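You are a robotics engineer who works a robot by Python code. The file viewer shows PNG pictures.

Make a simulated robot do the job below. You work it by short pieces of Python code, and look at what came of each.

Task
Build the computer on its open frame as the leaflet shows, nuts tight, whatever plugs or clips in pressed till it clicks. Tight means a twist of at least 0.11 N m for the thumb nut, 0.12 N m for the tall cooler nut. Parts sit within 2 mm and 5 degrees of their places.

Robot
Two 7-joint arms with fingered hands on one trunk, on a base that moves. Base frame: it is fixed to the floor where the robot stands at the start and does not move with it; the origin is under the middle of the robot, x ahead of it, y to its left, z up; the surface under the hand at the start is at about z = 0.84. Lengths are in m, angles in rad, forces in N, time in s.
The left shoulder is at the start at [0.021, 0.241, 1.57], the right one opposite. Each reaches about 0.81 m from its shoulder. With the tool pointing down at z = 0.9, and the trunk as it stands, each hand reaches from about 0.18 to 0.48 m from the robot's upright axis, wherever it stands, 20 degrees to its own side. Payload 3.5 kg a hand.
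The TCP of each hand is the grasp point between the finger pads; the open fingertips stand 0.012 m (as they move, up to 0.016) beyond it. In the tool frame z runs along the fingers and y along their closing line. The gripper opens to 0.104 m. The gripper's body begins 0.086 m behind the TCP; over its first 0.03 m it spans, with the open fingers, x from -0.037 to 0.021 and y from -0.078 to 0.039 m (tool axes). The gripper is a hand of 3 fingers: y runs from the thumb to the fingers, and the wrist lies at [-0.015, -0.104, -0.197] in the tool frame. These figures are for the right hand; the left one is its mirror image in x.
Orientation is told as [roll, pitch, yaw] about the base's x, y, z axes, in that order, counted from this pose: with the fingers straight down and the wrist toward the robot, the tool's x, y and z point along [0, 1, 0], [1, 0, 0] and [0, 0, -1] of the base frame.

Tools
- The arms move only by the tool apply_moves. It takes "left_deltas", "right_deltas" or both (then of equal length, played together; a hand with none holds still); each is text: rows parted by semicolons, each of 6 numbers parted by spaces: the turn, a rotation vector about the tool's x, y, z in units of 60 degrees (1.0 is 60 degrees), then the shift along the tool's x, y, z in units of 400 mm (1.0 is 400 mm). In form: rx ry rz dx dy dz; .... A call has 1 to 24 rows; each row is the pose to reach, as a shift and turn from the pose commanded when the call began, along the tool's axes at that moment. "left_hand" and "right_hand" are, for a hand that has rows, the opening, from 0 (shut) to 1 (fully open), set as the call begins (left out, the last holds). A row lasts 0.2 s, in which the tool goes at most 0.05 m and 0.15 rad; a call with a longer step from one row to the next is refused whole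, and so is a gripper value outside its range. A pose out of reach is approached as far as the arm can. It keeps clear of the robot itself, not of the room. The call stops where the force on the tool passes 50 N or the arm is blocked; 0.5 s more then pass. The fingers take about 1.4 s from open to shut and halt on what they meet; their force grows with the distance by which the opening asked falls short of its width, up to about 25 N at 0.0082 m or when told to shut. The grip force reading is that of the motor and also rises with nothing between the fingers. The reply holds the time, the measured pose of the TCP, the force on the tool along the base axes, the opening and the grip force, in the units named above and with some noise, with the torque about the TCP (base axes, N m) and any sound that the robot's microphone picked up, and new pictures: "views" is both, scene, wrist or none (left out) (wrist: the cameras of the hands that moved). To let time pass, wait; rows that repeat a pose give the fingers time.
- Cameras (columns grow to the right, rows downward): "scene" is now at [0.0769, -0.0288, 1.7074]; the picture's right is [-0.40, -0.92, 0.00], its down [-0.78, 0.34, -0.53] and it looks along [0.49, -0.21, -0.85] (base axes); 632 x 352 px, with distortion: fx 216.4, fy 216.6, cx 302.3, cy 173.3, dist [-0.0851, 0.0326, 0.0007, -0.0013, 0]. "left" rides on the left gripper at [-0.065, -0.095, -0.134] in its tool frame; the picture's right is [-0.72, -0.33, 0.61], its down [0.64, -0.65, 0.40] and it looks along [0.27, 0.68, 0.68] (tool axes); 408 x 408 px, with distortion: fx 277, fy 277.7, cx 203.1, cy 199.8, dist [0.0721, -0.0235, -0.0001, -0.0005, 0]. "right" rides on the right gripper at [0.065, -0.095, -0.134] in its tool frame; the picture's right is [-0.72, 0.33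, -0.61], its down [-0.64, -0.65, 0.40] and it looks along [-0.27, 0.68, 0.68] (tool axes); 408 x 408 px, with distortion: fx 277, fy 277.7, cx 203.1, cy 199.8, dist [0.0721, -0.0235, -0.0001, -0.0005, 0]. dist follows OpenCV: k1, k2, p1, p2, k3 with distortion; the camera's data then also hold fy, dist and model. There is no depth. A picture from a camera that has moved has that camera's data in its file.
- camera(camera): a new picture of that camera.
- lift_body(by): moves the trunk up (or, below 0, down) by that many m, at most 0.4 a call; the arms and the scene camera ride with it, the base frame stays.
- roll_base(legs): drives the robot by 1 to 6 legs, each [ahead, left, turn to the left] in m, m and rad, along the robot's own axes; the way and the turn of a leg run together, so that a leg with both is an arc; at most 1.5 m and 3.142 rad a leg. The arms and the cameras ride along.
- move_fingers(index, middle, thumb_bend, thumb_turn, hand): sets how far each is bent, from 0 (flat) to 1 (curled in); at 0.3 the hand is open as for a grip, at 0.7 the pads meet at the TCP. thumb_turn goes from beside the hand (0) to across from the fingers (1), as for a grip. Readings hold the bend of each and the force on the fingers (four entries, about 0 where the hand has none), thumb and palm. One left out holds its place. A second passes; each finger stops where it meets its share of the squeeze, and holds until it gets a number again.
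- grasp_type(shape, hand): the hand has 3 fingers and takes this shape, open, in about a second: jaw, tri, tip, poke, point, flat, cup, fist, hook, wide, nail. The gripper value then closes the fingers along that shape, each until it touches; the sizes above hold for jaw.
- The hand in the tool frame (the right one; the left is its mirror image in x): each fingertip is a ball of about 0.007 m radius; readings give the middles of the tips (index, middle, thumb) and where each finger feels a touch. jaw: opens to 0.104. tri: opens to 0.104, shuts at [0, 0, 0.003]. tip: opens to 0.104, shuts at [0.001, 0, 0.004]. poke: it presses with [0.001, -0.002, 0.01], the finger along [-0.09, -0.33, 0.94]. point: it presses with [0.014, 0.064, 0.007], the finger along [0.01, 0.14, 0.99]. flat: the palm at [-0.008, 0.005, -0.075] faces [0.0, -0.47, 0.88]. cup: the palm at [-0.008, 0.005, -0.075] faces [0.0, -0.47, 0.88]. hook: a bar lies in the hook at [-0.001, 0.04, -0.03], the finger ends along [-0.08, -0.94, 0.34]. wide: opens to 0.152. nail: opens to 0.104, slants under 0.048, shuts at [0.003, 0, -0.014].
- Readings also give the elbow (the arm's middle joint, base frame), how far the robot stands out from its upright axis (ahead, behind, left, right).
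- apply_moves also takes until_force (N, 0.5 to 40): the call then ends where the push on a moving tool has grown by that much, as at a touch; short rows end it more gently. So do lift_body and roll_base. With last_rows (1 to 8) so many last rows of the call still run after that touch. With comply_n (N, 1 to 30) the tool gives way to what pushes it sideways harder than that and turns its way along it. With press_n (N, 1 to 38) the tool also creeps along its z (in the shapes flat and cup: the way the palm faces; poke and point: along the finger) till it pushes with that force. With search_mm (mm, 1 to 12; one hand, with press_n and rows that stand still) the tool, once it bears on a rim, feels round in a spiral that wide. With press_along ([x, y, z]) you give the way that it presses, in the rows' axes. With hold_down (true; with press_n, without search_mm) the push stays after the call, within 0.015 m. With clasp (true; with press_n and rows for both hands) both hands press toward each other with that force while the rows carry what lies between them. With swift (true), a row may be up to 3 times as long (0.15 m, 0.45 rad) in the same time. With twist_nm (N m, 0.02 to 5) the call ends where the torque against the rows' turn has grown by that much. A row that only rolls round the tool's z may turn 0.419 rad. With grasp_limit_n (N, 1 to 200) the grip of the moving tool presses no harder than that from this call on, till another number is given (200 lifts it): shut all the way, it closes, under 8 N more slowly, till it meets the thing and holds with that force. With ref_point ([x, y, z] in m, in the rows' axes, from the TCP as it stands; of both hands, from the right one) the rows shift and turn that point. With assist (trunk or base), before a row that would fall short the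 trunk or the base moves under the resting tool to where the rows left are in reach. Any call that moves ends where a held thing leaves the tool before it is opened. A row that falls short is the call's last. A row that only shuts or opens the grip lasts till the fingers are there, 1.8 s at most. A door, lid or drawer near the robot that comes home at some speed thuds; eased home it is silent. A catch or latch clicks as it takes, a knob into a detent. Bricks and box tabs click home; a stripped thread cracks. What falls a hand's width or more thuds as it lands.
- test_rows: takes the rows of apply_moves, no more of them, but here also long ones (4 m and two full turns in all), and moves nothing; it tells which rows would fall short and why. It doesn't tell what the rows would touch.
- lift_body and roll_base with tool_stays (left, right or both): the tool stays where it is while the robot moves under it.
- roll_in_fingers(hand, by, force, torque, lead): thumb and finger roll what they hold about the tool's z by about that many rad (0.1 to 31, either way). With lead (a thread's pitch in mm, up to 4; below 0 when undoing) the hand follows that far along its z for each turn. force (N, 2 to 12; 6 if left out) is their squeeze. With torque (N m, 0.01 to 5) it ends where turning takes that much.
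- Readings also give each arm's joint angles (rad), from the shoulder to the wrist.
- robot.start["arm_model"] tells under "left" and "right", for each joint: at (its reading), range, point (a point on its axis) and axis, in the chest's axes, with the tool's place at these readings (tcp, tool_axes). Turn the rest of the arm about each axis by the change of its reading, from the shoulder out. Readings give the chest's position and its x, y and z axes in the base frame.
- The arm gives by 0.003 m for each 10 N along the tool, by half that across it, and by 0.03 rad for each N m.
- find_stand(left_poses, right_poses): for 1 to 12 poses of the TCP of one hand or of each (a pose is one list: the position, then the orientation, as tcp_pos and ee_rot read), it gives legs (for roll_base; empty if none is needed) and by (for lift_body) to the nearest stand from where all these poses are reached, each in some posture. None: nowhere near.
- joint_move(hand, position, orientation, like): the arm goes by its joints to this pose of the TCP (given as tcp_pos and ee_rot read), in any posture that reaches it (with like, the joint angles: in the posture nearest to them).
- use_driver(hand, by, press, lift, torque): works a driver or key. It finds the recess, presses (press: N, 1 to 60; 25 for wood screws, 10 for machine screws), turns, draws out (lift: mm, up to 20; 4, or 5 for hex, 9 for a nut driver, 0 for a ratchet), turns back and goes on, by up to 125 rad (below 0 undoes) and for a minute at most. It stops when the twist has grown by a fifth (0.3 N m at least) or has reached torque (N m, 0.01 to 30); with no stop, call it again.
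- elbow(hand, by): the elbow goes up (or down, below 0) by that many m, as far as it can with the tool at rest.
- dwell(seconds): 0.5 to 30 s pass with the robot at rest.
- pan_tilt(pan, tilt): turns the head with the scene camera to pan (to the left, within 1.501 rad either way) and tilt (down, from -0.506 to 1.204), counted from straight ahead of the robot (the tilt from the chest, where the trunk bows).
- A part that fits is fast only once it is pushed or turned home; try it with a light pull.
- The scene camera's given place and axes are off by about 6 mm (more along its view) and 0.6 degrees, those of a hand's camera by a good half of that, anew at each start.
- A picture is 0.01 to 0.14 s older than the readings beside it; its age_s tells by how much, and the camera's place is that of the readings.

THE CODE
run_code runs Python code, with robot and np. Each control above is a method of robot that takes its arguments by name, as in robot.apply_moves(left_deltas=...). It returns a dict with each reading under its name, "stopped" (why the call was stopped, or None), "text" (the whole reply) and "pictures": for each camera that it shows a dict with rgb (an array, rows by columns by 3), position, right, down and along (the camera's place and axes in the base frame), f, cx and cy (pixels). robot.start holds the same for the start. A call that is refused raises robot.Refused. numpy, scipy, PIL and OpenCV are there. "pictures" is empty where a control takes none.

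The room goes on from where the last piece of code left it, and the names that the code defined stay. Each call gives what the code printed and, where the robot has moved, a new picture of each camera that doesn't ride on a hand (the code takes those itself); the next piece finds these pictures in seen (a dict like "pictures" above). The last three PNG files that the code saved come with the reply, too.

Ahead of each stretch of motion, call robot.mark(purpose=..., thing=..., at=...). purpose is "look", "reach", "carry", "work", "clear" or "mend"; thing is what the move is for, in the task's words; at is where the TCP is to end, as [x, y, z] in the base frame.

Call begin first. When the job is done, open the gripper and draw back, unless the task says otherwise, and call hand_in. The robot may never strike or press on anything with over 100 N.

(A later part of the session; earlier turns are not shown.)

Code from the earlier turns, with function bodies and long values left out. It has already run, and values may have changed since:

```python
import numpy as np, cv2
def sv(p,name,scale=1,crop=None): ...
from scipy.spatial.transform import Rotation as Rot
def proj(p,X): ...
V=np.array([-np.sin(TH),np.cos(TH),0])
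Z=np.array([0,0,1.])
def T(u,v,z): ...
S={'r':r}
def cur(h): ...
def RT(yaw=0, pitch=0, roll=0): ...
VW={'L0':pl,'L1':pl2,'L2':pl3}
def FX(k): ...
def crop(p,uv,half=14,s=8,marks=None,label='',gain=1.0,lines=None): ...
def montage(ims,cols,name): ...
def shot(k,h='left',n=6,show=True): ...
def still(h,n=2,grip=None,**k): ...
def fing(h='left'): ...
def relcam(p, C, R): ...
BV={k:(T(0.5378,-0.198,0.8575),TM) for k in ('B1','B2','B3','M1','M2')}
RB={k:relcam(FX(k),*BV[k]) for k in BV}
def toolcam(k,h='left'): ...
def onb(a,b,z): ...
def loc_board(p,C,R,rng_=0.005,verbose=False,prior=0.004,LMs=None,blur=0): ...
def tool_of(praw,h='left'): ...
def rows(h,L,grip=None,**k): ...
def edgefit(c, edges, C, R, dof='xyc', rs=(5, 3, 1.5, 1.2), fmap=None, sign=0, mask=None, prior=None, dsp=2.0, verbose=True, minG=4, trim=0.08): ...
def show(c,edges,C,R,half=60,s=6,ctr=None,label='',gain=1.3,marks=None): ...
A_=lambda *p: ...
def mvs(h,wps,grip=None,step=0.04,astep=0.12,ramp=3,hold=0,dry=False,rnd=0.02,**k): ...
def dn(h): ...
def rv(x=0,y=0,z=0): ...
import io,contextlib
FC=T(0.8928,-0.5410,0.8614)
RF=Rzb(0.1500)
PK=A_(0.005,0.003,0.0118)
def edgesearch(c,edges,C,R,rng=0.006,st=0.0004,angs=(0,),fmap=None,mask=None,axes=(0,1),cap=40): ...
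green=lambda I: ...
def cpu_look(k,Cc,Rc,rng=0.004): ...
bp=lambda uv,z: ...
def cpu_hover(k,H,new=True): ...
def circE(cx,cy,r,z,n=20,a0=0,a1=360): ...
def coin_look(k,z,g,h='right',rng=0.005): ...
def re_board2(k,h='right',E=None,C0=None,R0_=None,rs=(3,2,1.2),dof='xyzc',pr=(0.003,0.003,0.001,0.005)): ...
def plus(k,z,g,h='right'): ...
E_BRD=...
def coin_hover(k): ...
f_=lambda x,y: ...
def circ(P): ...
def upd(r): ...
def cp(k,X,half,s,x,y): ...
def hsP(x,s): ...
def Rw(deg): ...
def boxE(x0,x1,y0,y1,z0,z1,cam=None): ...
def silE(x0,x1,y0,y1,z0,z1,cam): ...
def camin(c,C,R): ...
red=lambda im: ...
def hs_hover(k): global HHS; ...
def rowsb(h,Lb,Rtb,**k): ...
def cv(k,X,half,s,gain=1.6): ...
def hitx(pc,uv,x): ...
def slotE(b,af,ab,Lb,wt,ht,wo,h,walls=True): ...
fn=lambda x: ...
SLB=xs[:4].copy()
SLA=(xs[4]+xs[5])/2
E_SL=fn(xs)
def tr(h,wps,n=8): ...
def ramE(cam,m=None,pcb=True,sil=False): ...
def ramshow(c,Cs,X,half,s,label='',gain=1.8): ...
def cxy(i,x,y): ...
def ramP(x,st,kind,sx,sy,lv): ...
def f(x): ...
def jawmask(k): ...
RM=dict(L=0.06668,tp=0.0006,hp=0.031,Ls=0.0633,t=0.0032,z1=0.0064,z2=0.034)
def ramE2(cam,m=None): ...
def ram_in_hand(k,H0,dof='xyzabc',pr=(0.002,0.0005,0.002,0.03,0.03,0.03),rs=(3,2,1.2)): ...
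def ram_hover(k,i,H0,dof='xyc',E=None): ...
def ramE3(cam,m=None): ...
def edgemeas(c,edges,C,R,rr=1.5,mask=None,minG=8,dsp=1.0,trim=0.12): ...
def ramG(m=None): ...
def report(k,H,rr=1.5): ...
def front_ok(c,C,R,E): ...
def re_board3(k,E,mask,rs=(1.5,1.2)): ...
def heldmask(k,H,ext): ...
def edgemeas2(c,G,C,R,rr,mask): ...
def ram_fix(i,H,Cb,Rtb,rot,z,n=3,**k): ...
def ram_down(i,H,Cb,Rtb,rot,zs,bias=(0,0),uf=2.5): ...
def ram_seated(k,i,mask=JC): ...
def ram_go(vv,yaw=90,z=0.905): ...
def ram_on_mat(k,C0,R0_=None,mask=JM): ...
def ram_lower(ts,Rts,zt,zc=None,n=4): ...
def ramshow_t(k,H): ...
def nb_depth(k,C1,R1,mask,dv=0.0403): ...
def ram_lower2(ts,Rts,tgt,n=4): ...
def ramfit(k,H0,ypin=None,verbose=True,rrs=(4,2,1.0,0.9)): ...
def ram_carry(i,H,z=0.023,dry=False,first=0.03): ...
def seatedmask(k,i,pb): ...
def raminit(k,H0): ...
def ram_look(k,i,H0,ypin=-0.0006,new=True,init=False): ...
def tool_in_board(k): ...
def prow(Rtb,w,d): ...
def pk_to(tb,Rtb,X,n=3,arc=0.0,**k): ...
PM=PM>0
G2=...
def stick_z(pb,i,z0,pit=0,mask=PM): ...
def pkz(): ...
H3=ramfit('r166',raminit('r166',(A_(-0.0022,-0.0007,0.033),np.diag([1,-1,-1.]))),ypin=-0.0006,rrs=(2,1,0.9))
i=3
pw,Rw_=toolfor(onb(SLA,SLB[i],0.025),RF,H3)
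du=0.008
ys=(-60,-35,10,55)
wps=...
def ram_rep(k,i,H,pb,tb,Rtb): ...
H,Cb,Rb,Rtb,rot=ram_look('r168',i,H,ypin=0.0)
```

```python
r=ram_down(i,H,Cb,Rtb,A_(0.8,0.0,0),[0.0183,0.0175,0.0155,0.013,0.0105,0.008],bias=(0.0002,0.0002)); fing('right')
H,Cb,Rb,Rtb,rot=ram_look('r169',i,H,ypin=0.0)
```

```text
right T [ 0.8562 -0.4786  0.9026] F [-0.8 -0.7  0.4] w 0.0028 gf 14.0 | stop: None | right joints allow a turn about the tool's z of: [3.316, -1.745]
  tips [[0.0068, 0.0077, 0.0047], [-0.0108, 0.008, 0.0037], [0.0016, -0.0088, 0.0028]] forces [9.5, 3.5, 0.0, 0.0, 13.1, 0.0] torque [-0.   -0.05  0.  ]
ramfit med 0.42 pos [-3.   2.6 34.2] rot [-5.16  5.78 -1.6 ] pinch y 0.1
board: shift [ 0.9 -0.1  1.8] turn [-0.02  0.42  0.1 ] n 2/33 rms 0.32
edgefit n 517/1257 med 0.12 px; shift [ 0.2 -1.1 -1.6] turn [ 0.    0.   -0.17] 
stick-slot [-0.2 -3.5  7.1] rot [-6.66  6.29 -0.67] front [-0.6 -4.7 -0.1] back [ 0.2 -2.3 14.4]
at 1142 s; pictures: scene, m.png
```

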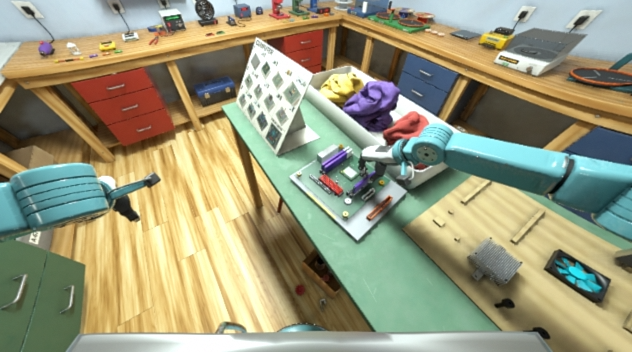

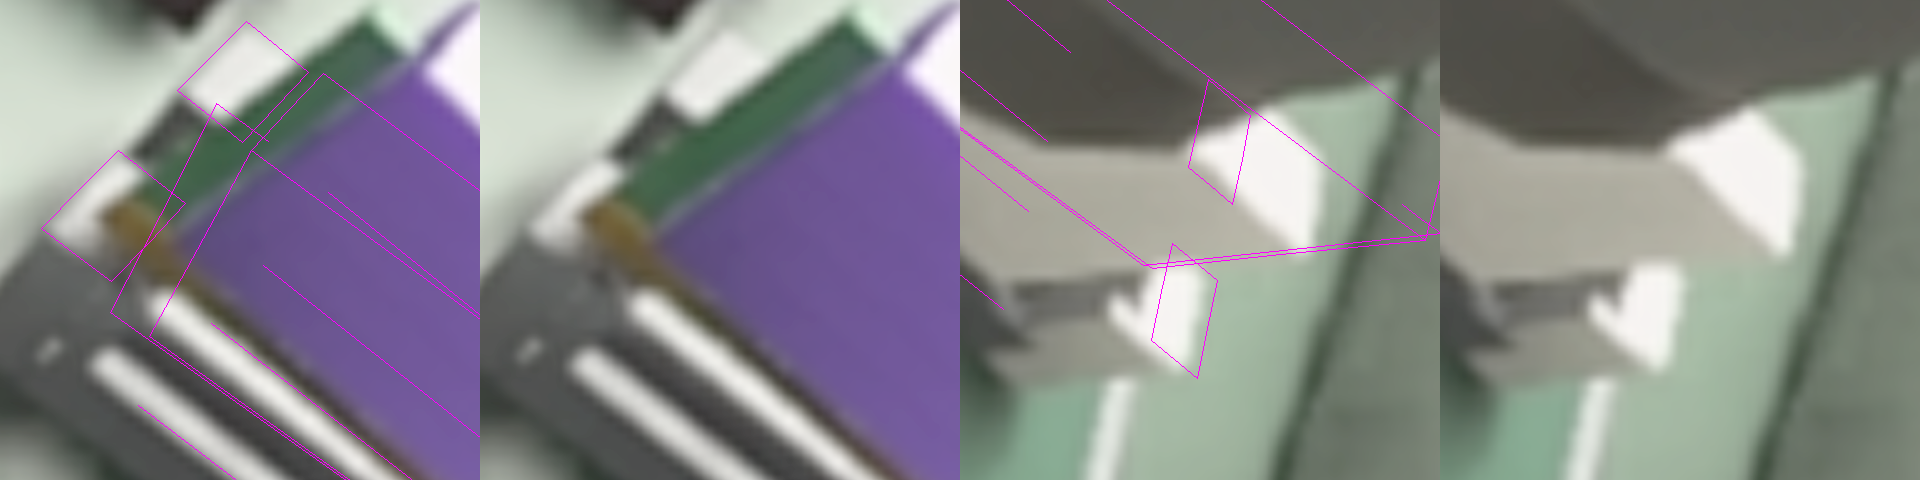

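```python
H168=ramfit('r168',H3,ypin=0.0,rrs=(2,1,0.9),verbose=False) if False else ramfit('r168',raminit('r168',H3),ypin=0.0,rrs=(2,1,0.9))
def rot_in_grip(H,deg,pz=0.004):
    pin=H[1].T@(A_(0,0,pz)-H[0]); R=H[1]@rv(*deg); return H[0]+H[1]@pin-R@pin,R
def re_board3(k,E,mask,rs=(2,1.5,1.2),nmin=7):
    c=FX(k)
    with contextlib.redirect_stdout(io.StringIO()) as f_: C,R,o,e=loc_board(c,FC,RF,verbose=True,blur=0.5,prior=0.002,rng_=0.005)
    txt=f_.getvalue().strip(); n=int(txt.split(' n ')[1].split('/')[0]); pr=[0.0003,0.0003,0.0003,0.001]
    if n<nmin:
        Ef=front_ok(c,FC,RF,E); C,R=edgesearch(c,Ef,FC+RF@A_(0.0015,-0.001,0.0003),RF,rng=0.003,st=0.0004,mask=mask); pr=[0.002,0.002,0.001,0.002]
    print(txt)
    with contextlib.redirect_stdout(io.StringIO()) as f_: C,R=edgefit(c,front_ok(c,C,R,E),C,R,'xyzc',rs=rs,mask=mask,prior=pr,minG=10)
    print(f_.getvalue().split('per edge')[0],(RF.T@(C-FC)*1e3).round(1)); BV[k]=(C,R); RB[k]=relcam(c,C,R); pt,Rt=tool_of(VW[k],'right'); return RB[k],R.T@(pt-C),R.T@Rt
H,Cb,Rb,Rtb,rot=ram_look('r169',i,rot_in_grip(H168,(0,-6,0)),ypin=0.0,new=False,init=True)
```

```text
init [ 0.5  0.3  1.6  0.1 -0.5] 2.38
ramfit med 0.07 pos [-1.7 -0.8 32.8] rot [ 1.62 -0.29 -0.96] pinch y 0.1
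init [ 0.3  0.2  0.1  0.5 -0.7] 2.34
ramfit med 0.06 pos [ 1.6 -0.8 32.9] rot [ 1.92 -7.28 -0.8 ] pinch y 0.2
board: shift [ 0.9 -0.1  1.8] turn [-0.02  0.42  0.1 ] n 2/33 rms 0.32
edgefit n 512/1250 med 0.11 px; shift [-0.2 -0.8 -1. ] turn [ 0.    0.   -0.01]  [ 0.7 -1.6 -0.7]
stick-slot [4.5 0.3 9.3] rot [ 0.56 -6.28  0.19] front [ 4.1  0.5 16.6] back [4.9 0.2 2. ]
at 1142 s; pictures: m.png
```

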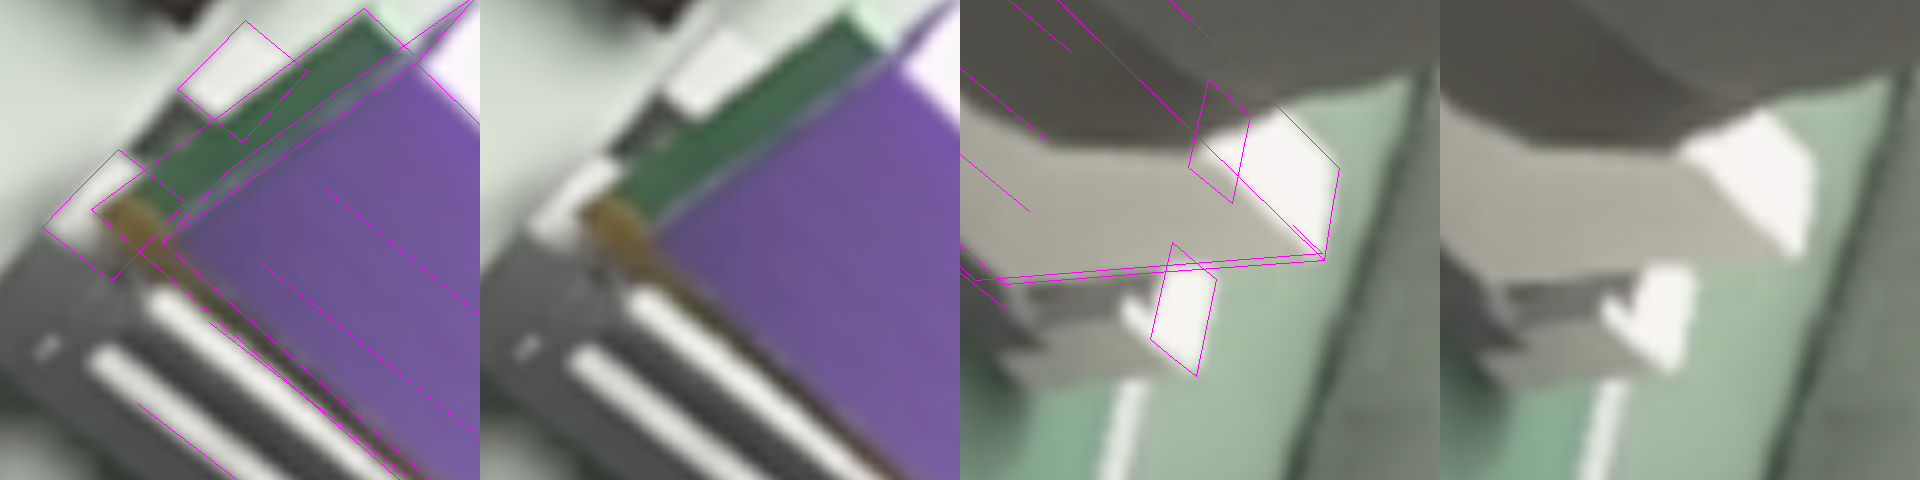

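```python
robot.mark(purpose='mend',thing='RAM stick 3',at=list(cur('right')[0]+0.005*Z))
L=[prow(Rtb,(-0.1,1.2,0),(-0.6,0,2.3)),prow(Rtb,(-0.3,2.6,-0.1),(-2.2,-0.1,4.0)),prow(Rtb,(-0.5,3.8,-0.15),(-3.8,-0.2,5.3)),prow(Rtb,(-0.5,4.3,-0.15),(-4.9,-0.3,5.7))]
r=rows('right',L,ref_point=list(H[0]),until_force=2.5); fing('right')
H,Cb,Rb,Rtb,rot=ram_look('r170',i,H,ypin=0.0,init=True)
```

```text
right T [ 0.855  -0.4805  0.908 ] F [ 1.6 -0.6  0.3] w 0.0028 gf 14.1 | stop: stopped in row 4 (right hand): the force on the tool changed by as much as was asked; the commanded pose now lies on the row's line, as far along as the tool got | right joints allow a turn about the tool's z of: [2.967, -2.269] / stopped in row 4 (right hand): the force on the tool changed by as much as was asked; the commanded pose now lies on the row's line, as far along as the tool got
  tips [[0.0068, 0.0077, 0.0047], [-0.0106, 0.0077, 0.0024], [0.0016, -0.0088, 0.0028]] forces [9.4, 3.6, 0.0, 0.1, 12.8, 0.0] torque [-0.01 -0.01 -0.02]
init [ 0.7 -0.7  0.2  2.1 -0.9] 2.31
ramfit med 0.08 pos [ 0.8 -0.9 33. ] rot [ 1.88 -5.18 -1.2 ] pinch y 0.1
board: shift [-1.9  7.3  0.6] turn [ 0.01 -0.05  0.  ] n 4/33 rms 0.42
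edgefit n 549/1232 med 0.10 px; shift [ 0.1  0.3 -0.2] turn [ 0.    0.   -0.02]  [ 0.6 -2.1  0.1]
stick-slot [-0.4  0.3 14.2] rot [-0.24  0.04 -0.11] front [-0.4  0.1 14.2] back [-0.4  0.4 14.3]
at 1143 s; pictures: scene, m.png
```

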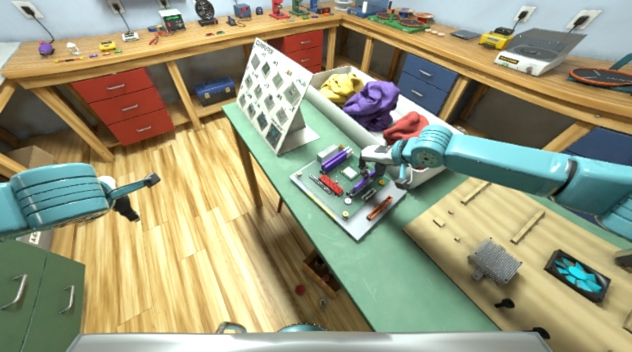

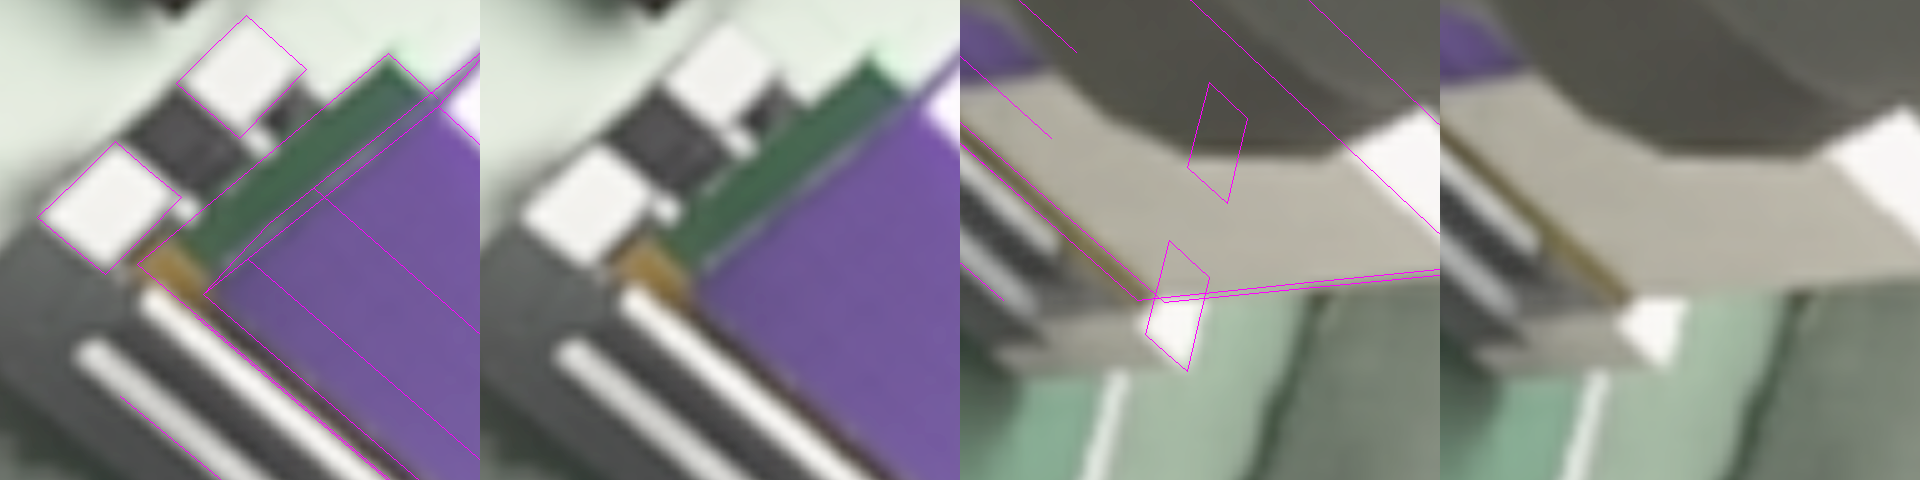

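```python
robot.mark(purpose='work',thing='RAM stick 3',at=list(cur('right')[0]-0.013*Z))
r=ram_down(i,H,Cb,Rtb,A_(0,0,0),[0.0125,0.0105,0.0085,0.0065,0.0045],bias=(-0.0001,0.0002),uf=6); fing('right')
H,Cb,Rb,Rtb,rot=ram_look('r171',i,H,ypin=0.0,init=True)
```

```text
right T [ 0.8561 -0.4783  0.901 ] F [ 4.7 -0.5  4.2] w 0.003 gf 13.3 | stop: None | right joints allow a turn about the tool's z of: [2.967, -2.094]
  tips [[0.0068, 0.0077, 0.0047], [-0.011, 0.0066, 0.0031], [0.0016, -0.0088, 0.0028]] forces [10.0, 4.6, 0.1, 0.1, 14.3, 0.0] torque [0.03 0.   0.03]
init [-0.1 -0.5 -0.2  2.7 -0.3] 2.2
ramfit med 0.07 pos [-0.4 -0.7 32.2] rot [ 1.   -2.06 -0.69] pinch y -0.2
board: shift [ 1.  -1.7 -0.8] turn [-0.01 -0.01 -0.04] n 4/33 rms 0.08
edgefit n 483/1256 med 0.10 px; shift [-0.3 -0.7 -1.1] turn [ 0.    0.   -0.04]  [ 0.6 -1.5 -0.8]
stick-slot [0.4 0.5 8.1] rot [-1.2   2.87  0.12] front [0.3 0.6 4.7] back [ 0.4  0.4 11.4]
at 1145 s; pictures: scene, m.png
```

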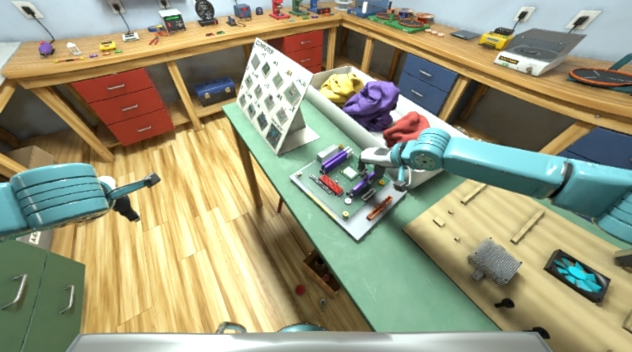

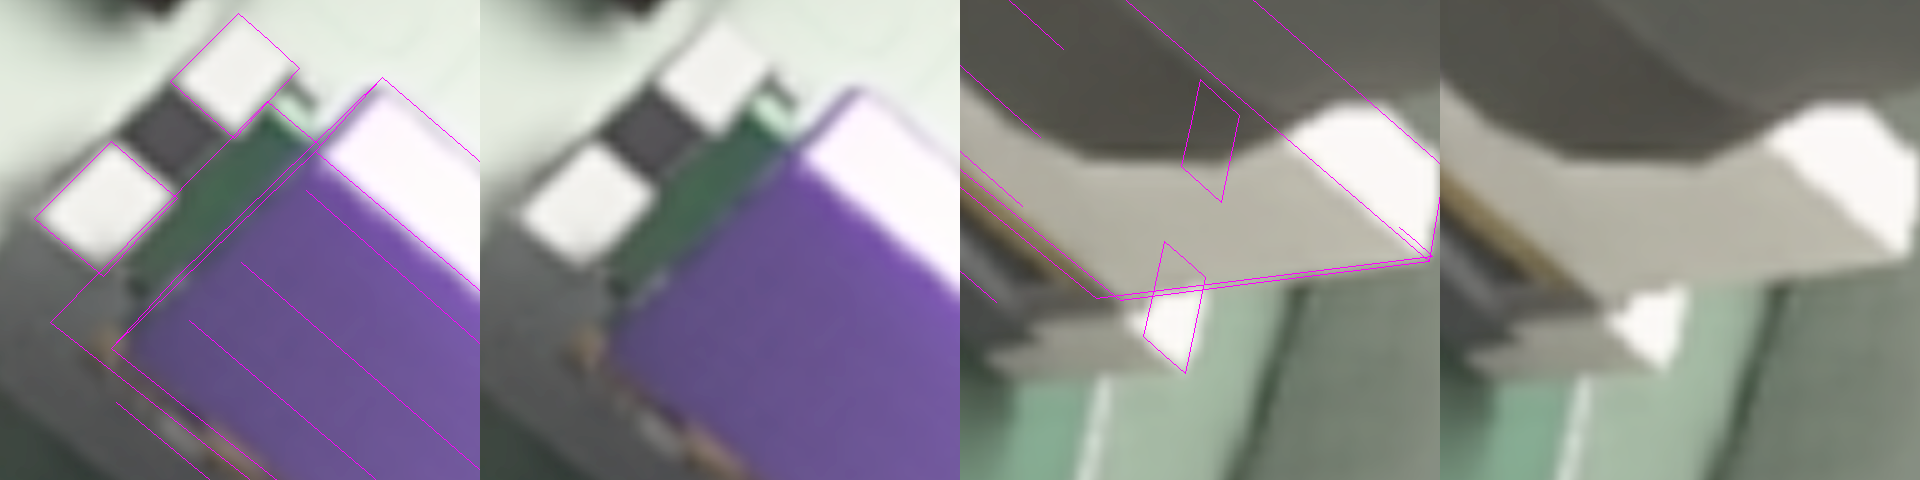

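```python
r=rowsb('right',[(0.7,0,0.3),(1.2,0,0.3)],Rtb); fing('right')
r=still('right',n=5,press_n=7,press_along=dn('right'),comply_n=1.5); fing('right')
H,Cb,Rb,Rtb,rot=ram_look('r172',i,H,ypin=0.0,init=True)
```

```text
right T [ 0.8563 -0.4783  0.9008] F [2.5 0.5 3.9] w 0.0037 gf 13.7 | stop: None | right joints allow a turn about the tool's z of: [2.967, -2.094]
  tips [[0.0068, 0.0077, 0.0047], [-0.011, 0.0066, 0.0031], [0.0016, -0.0088, 0.0028]] forces [9.9, 4.6, 0.0, 0.0, 14.4, 0.1] torque [ 0.03 -0.01  0.04]
right T [ 0.8574 -0.4797  0.8999] F [2.2 1.2 5.9] w 0.0043 gf 13.9 | stop: None | right joints allow a turn about the tool's z of: [2.967, -2.094]
  tips [[0.0045, 0.0064, 0.0037], [-0.011, 0.0066, 0.0031], [0.0001, -0.0094, 0.0022]] forces [9.6, 5.0, 0.0, 0.0, 14.4, 0.0] torque [0.01 0.01 0.03]
init [-0.9 -0.4  0.9  0.4 -1. ] 2.14
ramfit med 0.08 pos [-1.3 -0.8 32. ] rot [ 1.54 -1.45 -0.93] pinch y -0.0
board: shift [ 0.6 -2.9 -0.2] turn [-0.03 -0.18 -0.01] n 6/33 rms 0.27
edgefit n 459/1245 med 0.09 px; shift [0.1 0.1 0.4] turn [0.   0.   0.06]  [ 0.2 -1.9  0.7]
stick-slot [0.1 0.3 7.6] rot [-0.69  3.63 -0.18] front [0.  0.1 3.4] back [ 0.3  0.6 11.8]
at 1147 s; pictures: scene, m.png
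```

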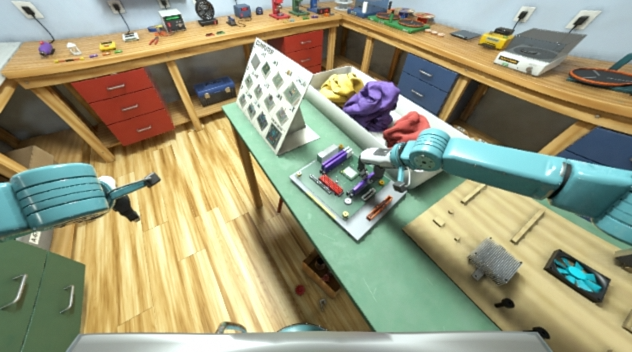

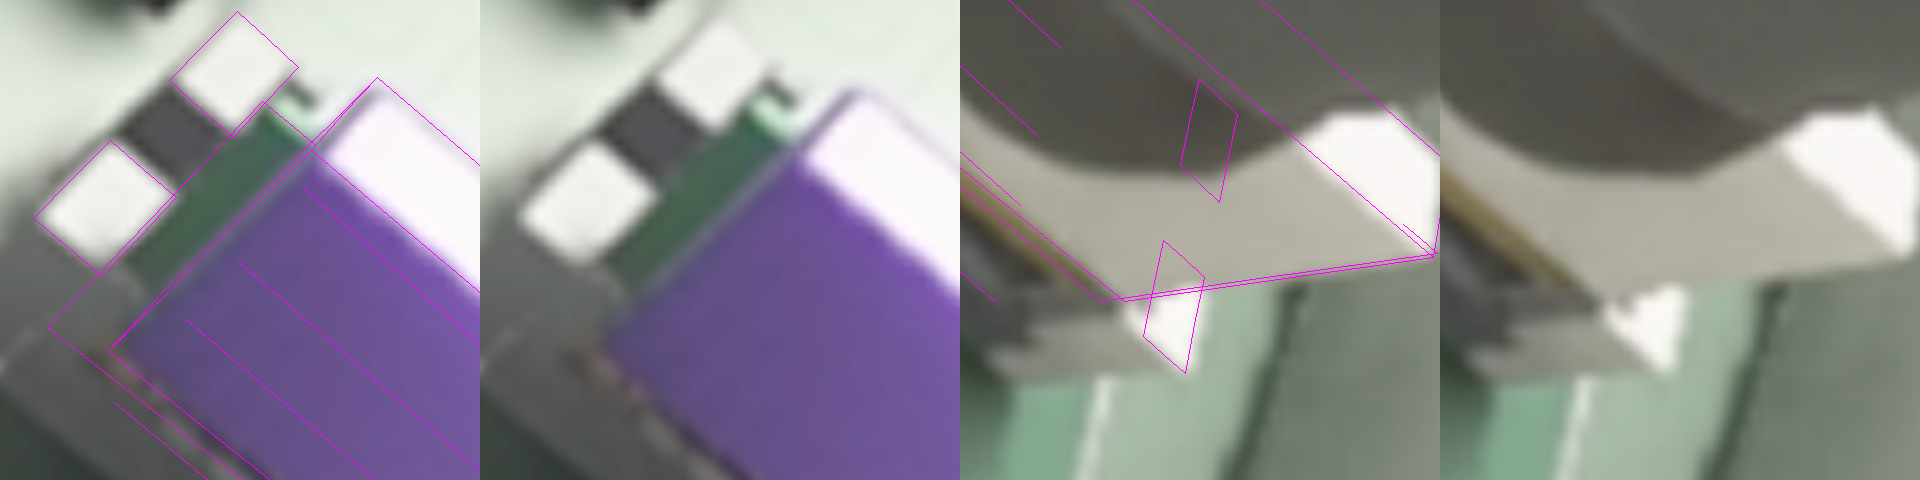

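```python
import inspect
H,Cb,Rb,Rtb,rot=ram_look('r173',3,H)
sv(VW['r173'],'l.png',3)
print(S['r']['text'])
print(RM)
```

```text
ramfit med 0.08 pos [-1.  -1.3 31.2] rot [ 1.29 -2.41 -0.35] pinch y -0.6
board: shift [-1.  -2.5 -4.3] turn [0.04 0.   0.02] n 3/33 rms 0.30
edgefit n 466/1245 med 0.10 px; shift [0.1 0.1 0.4] turn [0.   0.   0.06]  [ 0.2 -1.9  0.7]
stick-slot [0.5 0.8 8.4] rot [-0.91  2.68  0.42] front [0.4 1.3 5.3] back [ 0.5  0.3 11.5]
time: 1146.5
left_tcp_pos: [1.1378, -1.0771, 0.9907]
left_ee_rot: [-0.001, -0.082, -1.588]
left_wrist_force: [0.3, 0.1, 0.3]
left_mean force: [0.16, -0.07, 0.14]
left_ft_torque: [0.01, -0.02, -0.02]
left_gripper_width: 0.0265
left_finger_force: 0.0
left_shape: tip
left_bend: [0.6, 0.93, 0.6, 1.0]
left_finger forces: [0.0, 0.2, 0.0, 0.0, 0.0, 0.0]
left_fingertips: [[0.0001, 0.0195, 0.004], [0.0089, -0.0038, -0.0467], [0.0003, -0.0203, 0.0033]]
left_joint angles: [0.838, 1.386, -0.988, 2.515, 0.614, -1.81, 1.894]
left_elbow: [1.4166, -1.0455, 1.192]
right_tcp_pos: [0.6483, -0.7382, 0.8999]
right_ee_rot: [-0.087, -0.037, -1.747]
right_wrist_force: [2.5, 0.4, 5.9]
right_mean force: [1.99, -0.53, 5.2]
right_ft_torque: [0.01, 0.01, 0.03]
right_gripper_width: 0.0043
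right_finger_force: 13.9
right_shape: jaw
right_bend: [0.7, 0.7, 0.68, 1.0]
right_finger forces: [9.6, 5.0, 0.0, 0.0, 14.4, 0.0]
right_fingertips: [[0.0045, 0.0064, 0.0037], [-0.011, 0.0066, 0.0031], [0.0001, -0.0094, 0.0022]]
right_touch: [[0.0046, 0.0027, 0.0039], [-0.011, 0.0018, 0.0034], [0.0011, -0.0036, 0.0017]]
right_joint angles: [1.288, 0.876, -1.546, 1.74, 1.007, -0.702, 0.291]
right_elbow: [0.6989, -0.3553, 1.1632]
right joints allow a turn about the tool's z of: [2.967, -2.094]
trunk travel left (down, up): [-0.338, 0.416]
robot x, y, heading: [1.1819, -0.5549, -2.469]
stands out: [0.578, 0.24, 0.599, 0.519]
chest position: [1.1546, -0.5748, 1.2431]
chest axes: [[-0.778, -0.6205, -0.0983], [0.6235, -0.7818, -0.0003], [-0.0767, -0.0615, 0.9952]]
head pan, tilt: [-0.002, 0.85]
{'L': 0.06668, 'tp': 0.0006, 'hp': 0.031, 'Ls': 0.0633, 't': 0.0032, 'z1': 0.0064, 'z2': 0.034}
at 1147 s; pictures: m.png, l.png
```

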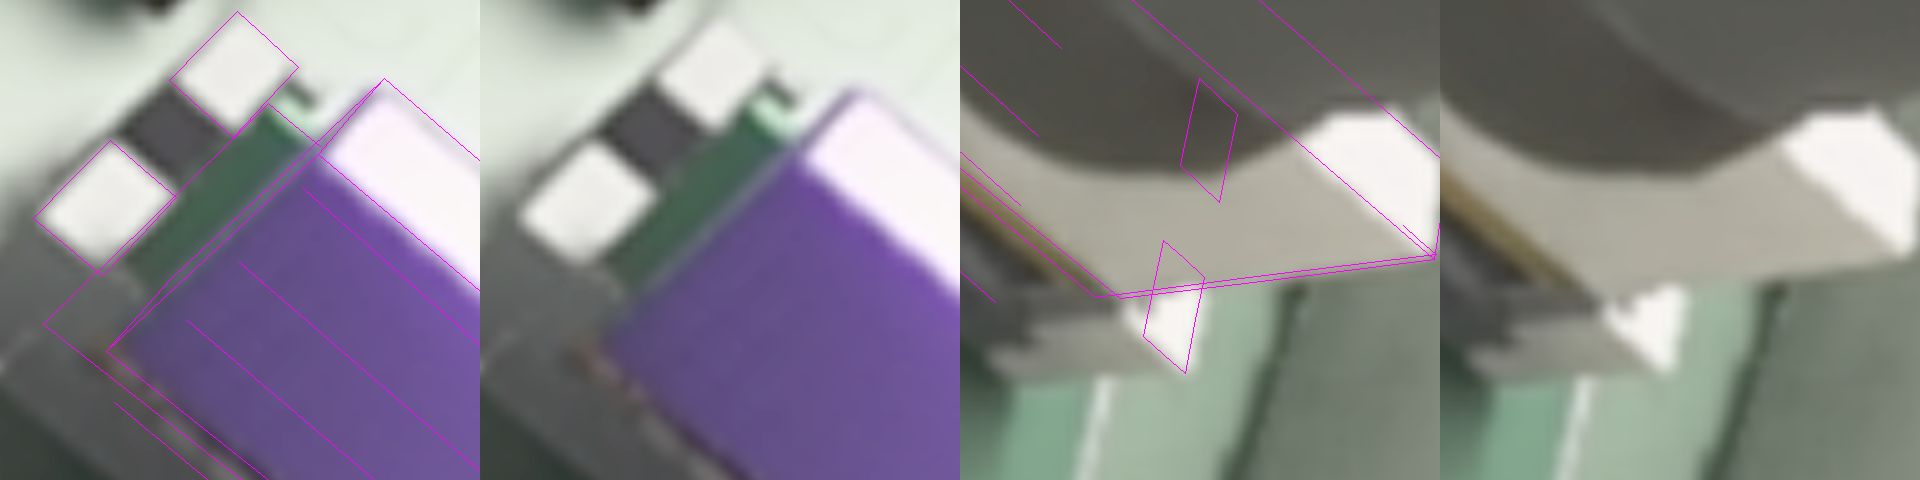

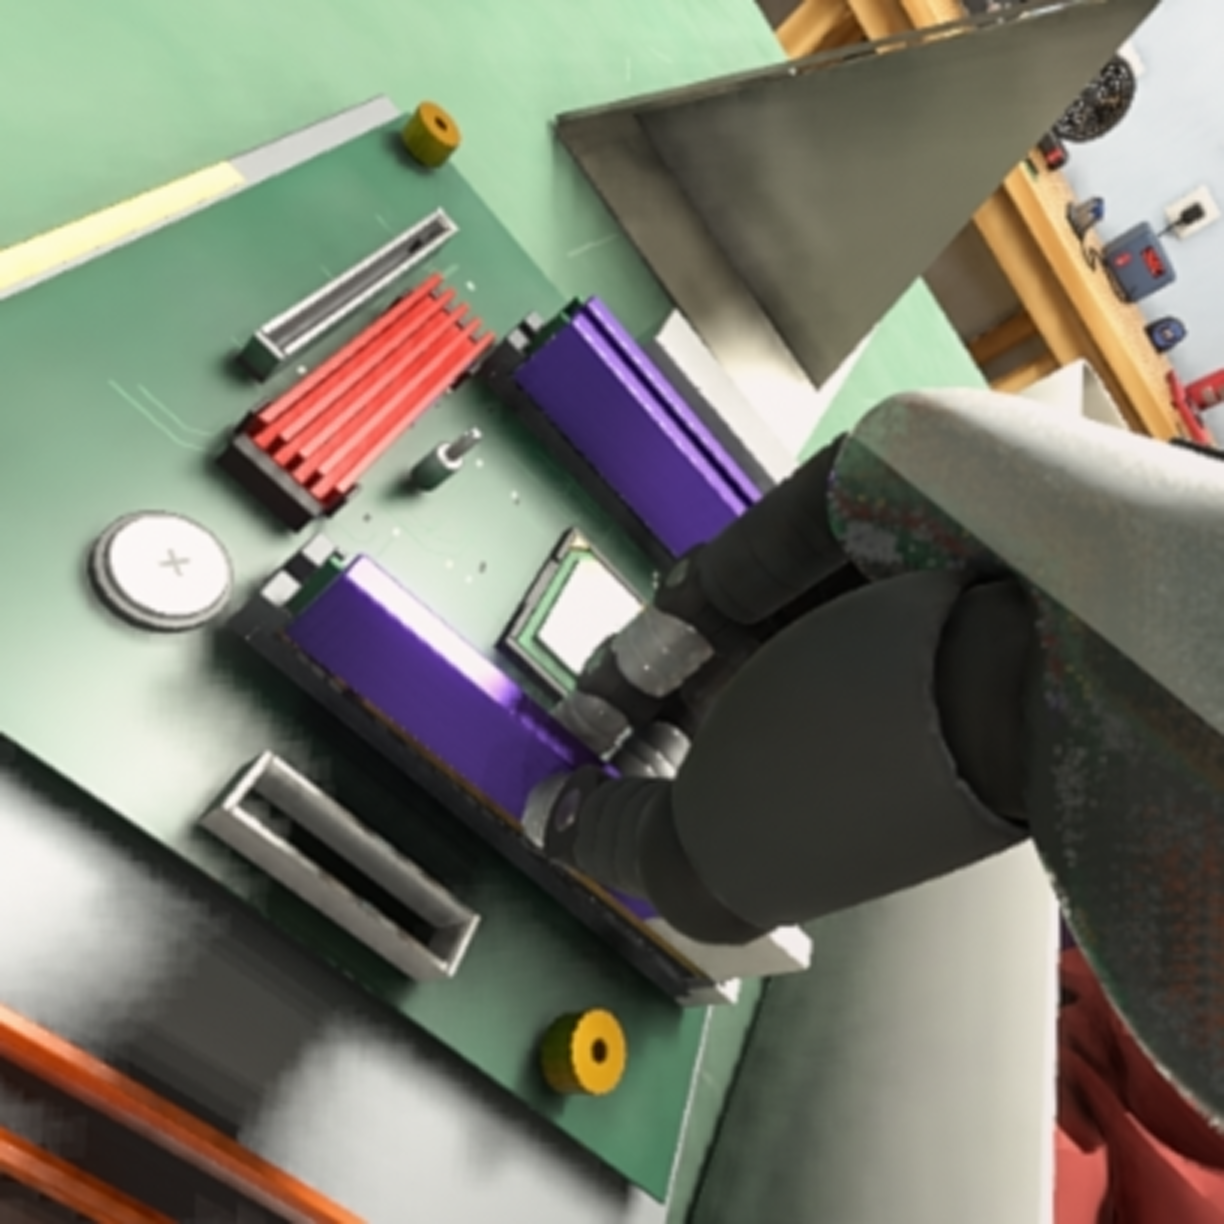

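```python
pb=RB['r173']; C_,R_=BV['r173']; pt,Rt=tool_of(VW['r173'],'right'); tb=R_.T@(pt-C_); Rtb=R_.T@Rt
print(tb*1e3, np.degrees(Rot.from_matrix((Rw(90).T if False else np.eye(3))@Rtb).as_rotvec()))
print(Rtb.round(3))
p,R=cur('right'); tgt=onb(SLA-0.049,SLB[3],0.060)-RT(99)@PK
robot.mark(purpose='mend',thing='RAM stick',at=list(tgt))
still('right',2,grip=0.2)
p,R=cur('right')
mvs('right',[(p+0.018*Z-0.006*RF[:,0],R),(tgt,RT(99))],step=0.02)
upd(robot.grasp_type(shape='poke',hand='right'))
shot('r174','right',n=8,show=False)
pb,tb,Rtb=re_board3('r174',E_BRD+E_SL,PM)
print('PK',((tb+Rtb@PK)*1e3).round(1))
sv(VW['r174'],'l.png',3)
```

```text
[-26.3815  69.1741  39.3976] [177.6235   1.2142  -7.8905]
[[ 0.996  0.015 -0.088]
 [ 0.012 -0.999 -0.039]
 [-0.089  0.038 -0.995]]
right T [ 0.8574 -0.4797  0.9004] F [ 0.1  0.  -0.2] w 0.0205 gf 0.0 | stop: None | right joints allow a turn about the tool's z of: [2.967, -2.094]
right T [ 0.7986 -0.4804  0.9302] F [-0.4  0.8 -0.4] w 0.0208 gf 0.0 | stop: None | right joints allow a turn about the tool's z of: [2.967, -1.222]
   err mm [ 0.3  3.2 -3. ] deg 0.31
board: shift [ 0.9 -1.   0.3] turn [-0.04  0.02 -0.1 ] n 14/33 rms 0.18
edgefit n 417/934 med 0.19 px; shift [-0.1 -0.2 -0.1] turn [0.   0.   0.13]  [ 0.5 -1.4  0.2]
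PK [-80.5  73.6  57. ]
at 1152 s; pictures: scene, l.png
```

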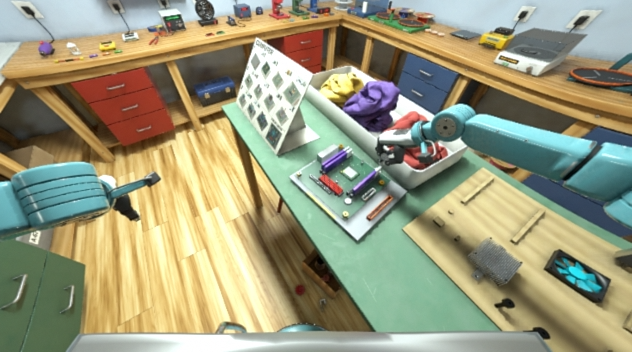

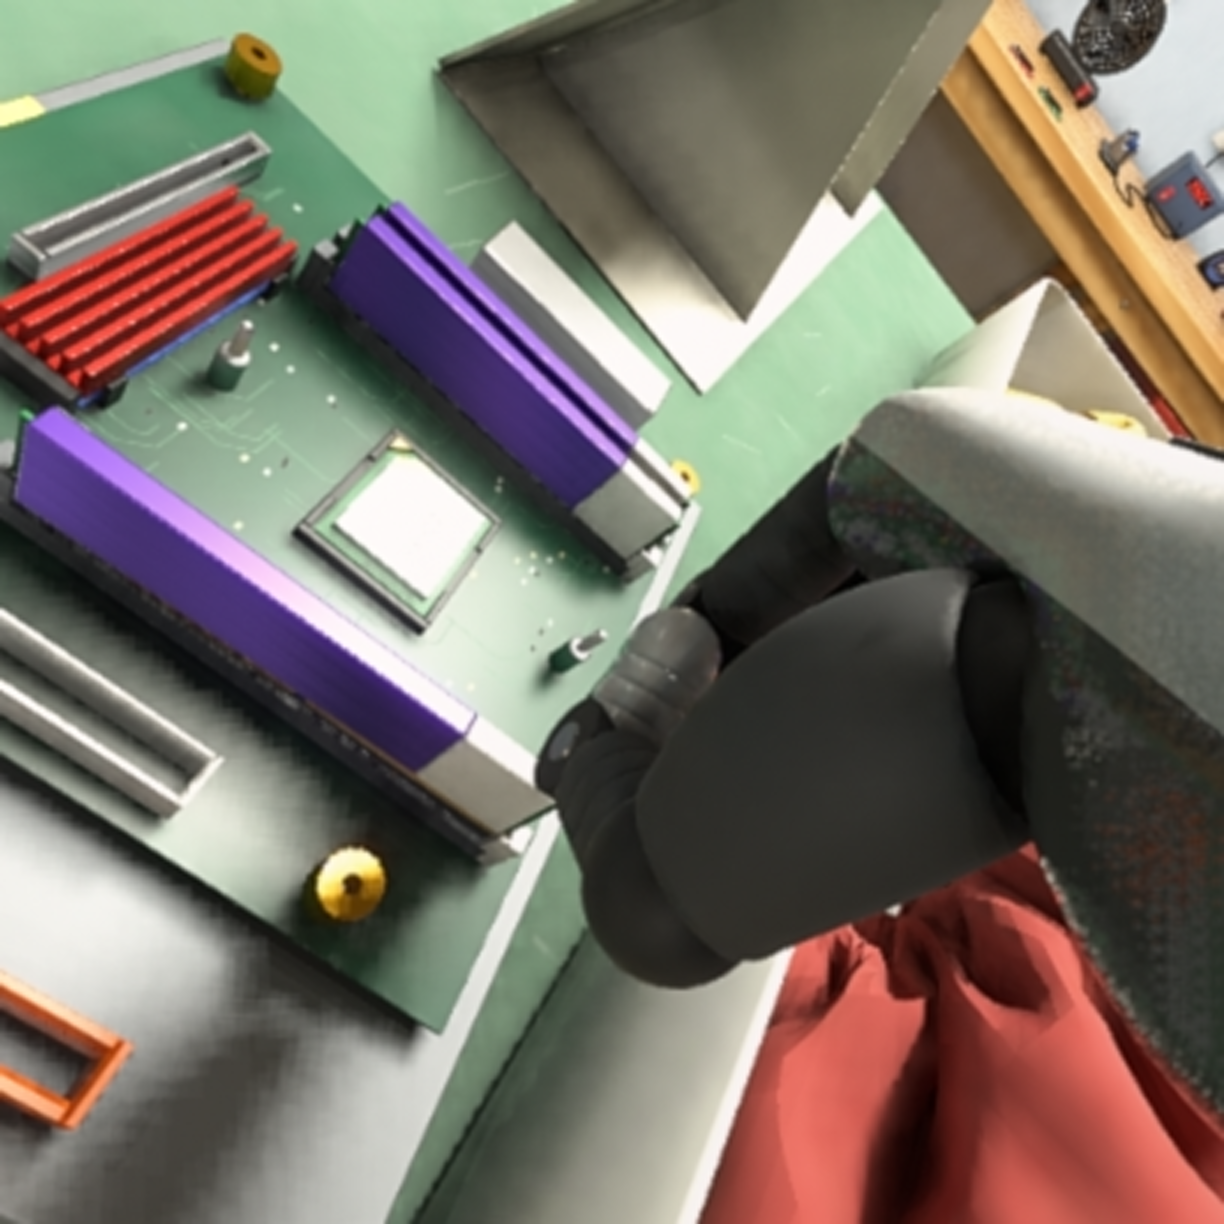

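```python
C3,R3=stick_z(pb,3,0.008,3.0)
show(pb,[(C3+R3@A,C3+R3@B) for A,B in G2]+E_SL if len(G2[0])==2 else E_SL,np.zeros(3),np.eye(3),110,7,ctr=(SLA,SLB[3],0.02),gain=1.6).save('m.png')
print(G2[:3])
```

```text
edgefit n 181/189 med 0.14 px; shift [ 0.   0.  -2.3] turn [-0.49  0.05  0.  ] per edge [0.1, -0.2, -0.1, -0.0, 0.1, -0.3]
front z 2.1 back z 9.2 top mid [ 1.7 -0.3 39.6]
[(array([0.005 , 0.0032, 0.0064]), array([0.0633, 0.0032, 0.0064])), (array([-0.0633,  0.0032,  0.0064]), array([-0.025 ,  0.0032,  0.0064])), (array([0.02  , 0.0032, 0.034 ]), array([0.0633, 0.0032, 0.034 ]))]
at 1152 s; pictures: m.png
```

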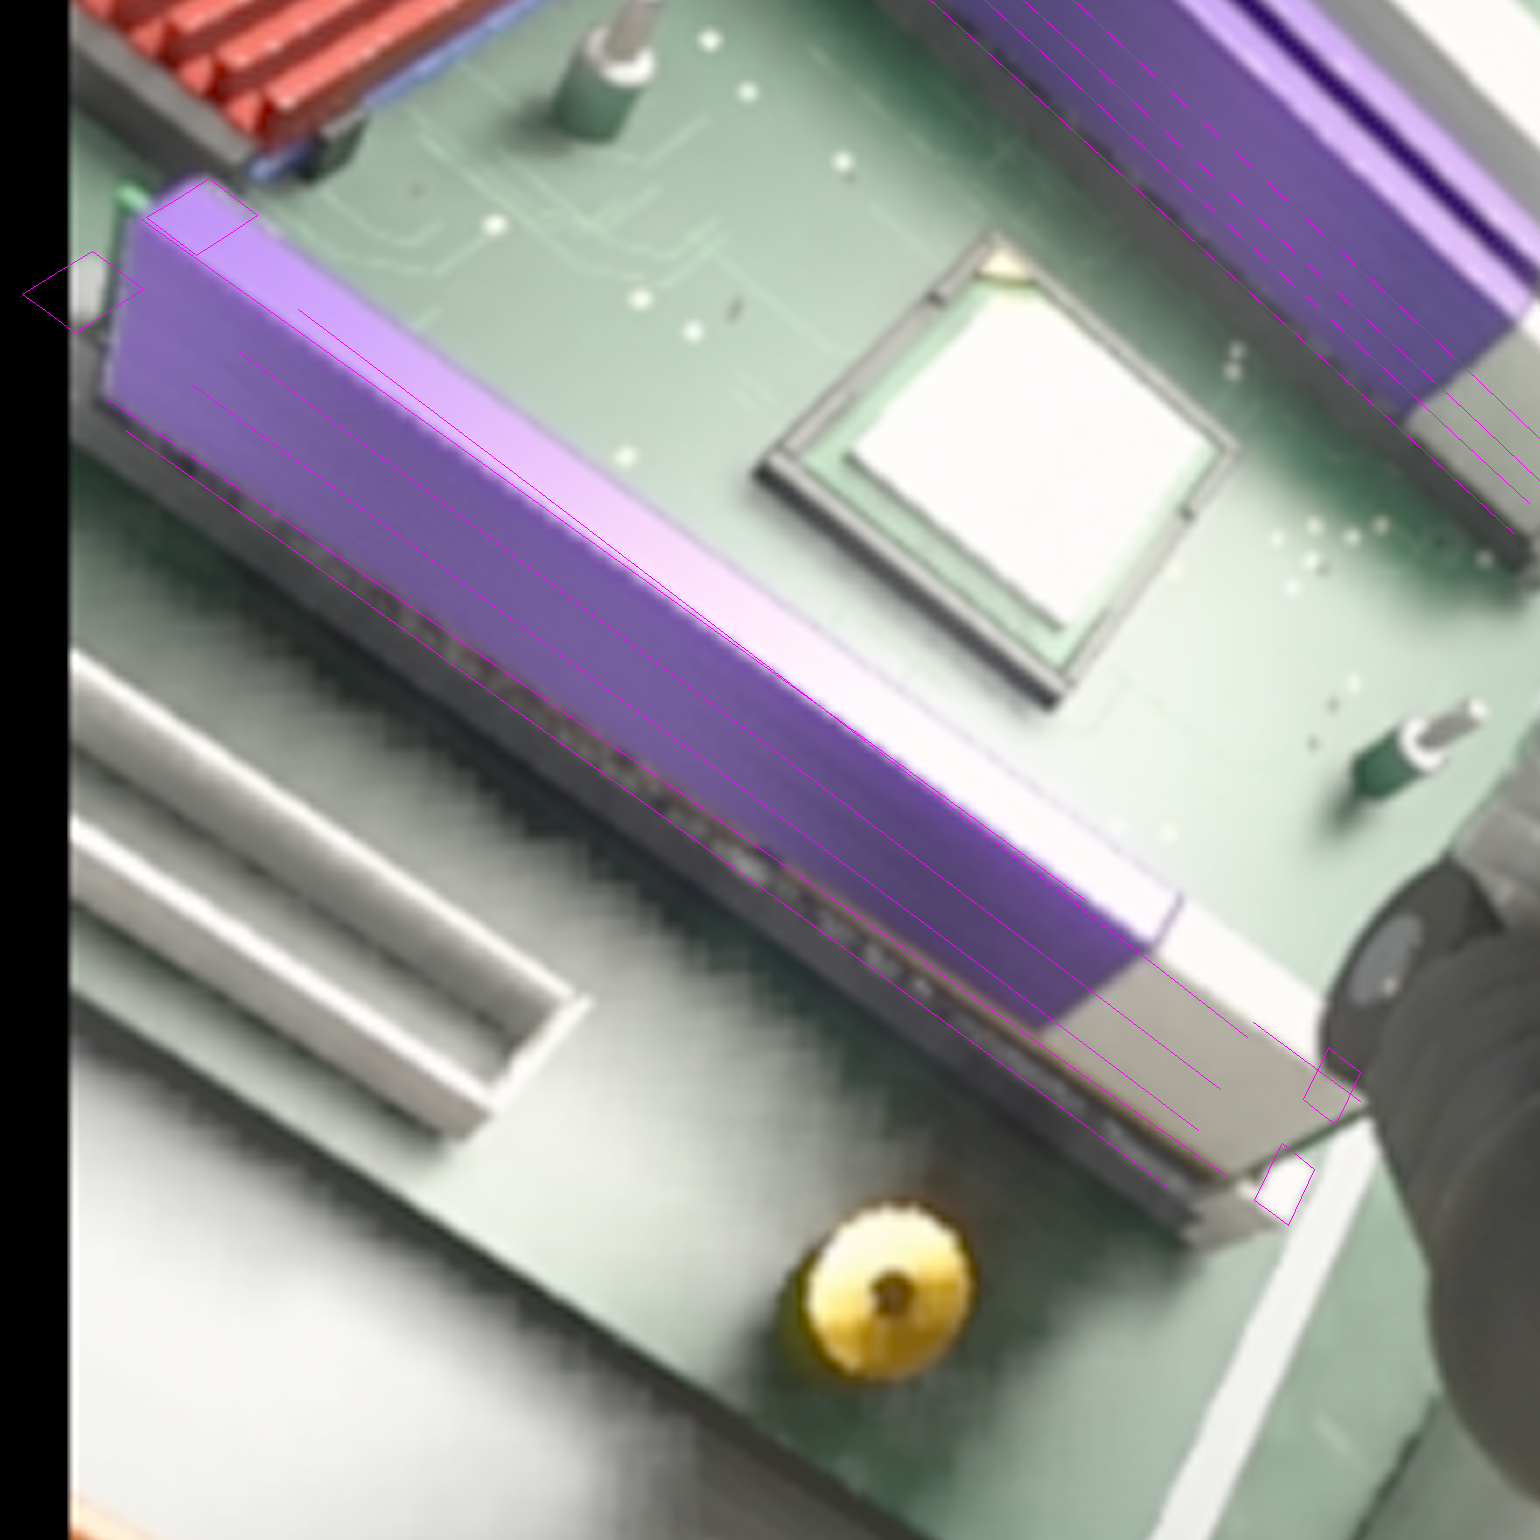

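```python
robot.mark(purpose='mend',thing='RAM stick',at=list(onb(SLA-0.049,SLB[3],0.038)-RT(99)@PK))
pk_to(tb,Rtb,(SLA-0.049,SLB[3],0.046),n=3,until_force=2.5)
shot('r175','right',n=8,show=False)
pb,tb,Rtb=re_board3('r175',E_BRD+E_SL,PM)
print('PK',((tb+Rtb@PK)*1e3).round(1))
```

```text
PK now [-80.5  73.6  57. ] move [  0.9  -5.2 -11. ]
right T [ 0.7997 -0.4862  0.9171] F [-0.2  0.7  1.4] w 0.0 gf 0.1 | stop: None | right joints allow a turn about the tool's z of: [2.793, -1.047]
board: shift [ 2.6 -2.   0.2] turn [-0.04  0.   -0.17] n 17/33 rms 0.17
edgefit n 405/972 med 0.20 px; shift [-0.1 -0.1 -0. ] turn [0.   0.   0.19]  [ 2.1 -2.7  0.2]
PK [-80.1  66.3  44.4]
at 1153 s; pictures: scene
```

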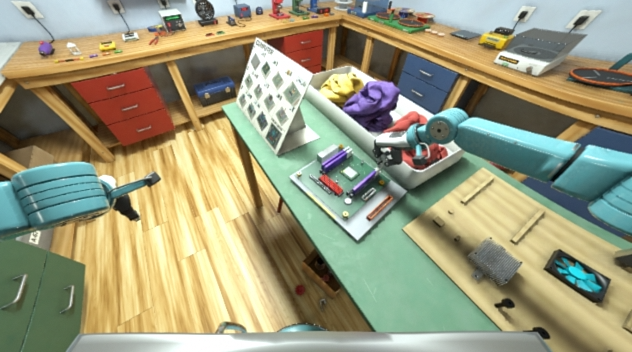

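```python
r=rowsb('right',[(0,1.6,0),(0,1.8,-2),(0,1.8,-4),(0,1.8,-6),(0,1.8,-8)],Rtb,until_force=4)
shot('r176','right',n=8,show=False)
pb,tb,Rtb=re_board3('r176',E_BRD+E_SL,PM)
print('PK',((tb+Rtb@PK)*1e3).round(1)); C3,R3=stick_z(pb,3,0.005,2.0)
show(pb,[(C3+R3@A,C3+R3@B) for A,B in G2],np.zeros(3),np.eye(3),110,6,ctr=(SLA,SLB[3],0.02),gain=1.6).save('m.png')
```

```text
right T [ 0.7988 -0.4843  0.917 ] F [-0.2  0.6  1.4] w 0.0 gf 0.1 | stop: stopped in row 4 (right hand): the force on the tool changed by as much as was asked; the commanded pose now lies on the row's line, as far along as the tool got | right joints allow a turn about the tool's z of: [2.793, -1.047] / stopped in row 4 (right hand): the force on the tool changed by as much as was asked; the commanded pose now lies on the row's line, as far along as the tool got
board: shift [ 1.  -2.3  0.5] turn [-0.06  0.09 -0.11] n 15/33 rms 0.18
edgefit n 414/971 med 0.20 px; shift [-0.1 -0.  -0. ] turn [0.   0.   0.22]  [ 0.4 -2.6  0.4]
PK [-80.9  68.6  43.9]
edgefit n 185/201 med 0.11 px; shift [0.  0.  0.4] turn [-0.19  0.71  0.  ] per edge [0.0, -0.0, 0.0, None, -0.0, 0.1]
front z 2.3 back z 8.6 top mid [ 1.6 -0.5 39.4]
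at 1155 s; pictures: scene, m.png
```

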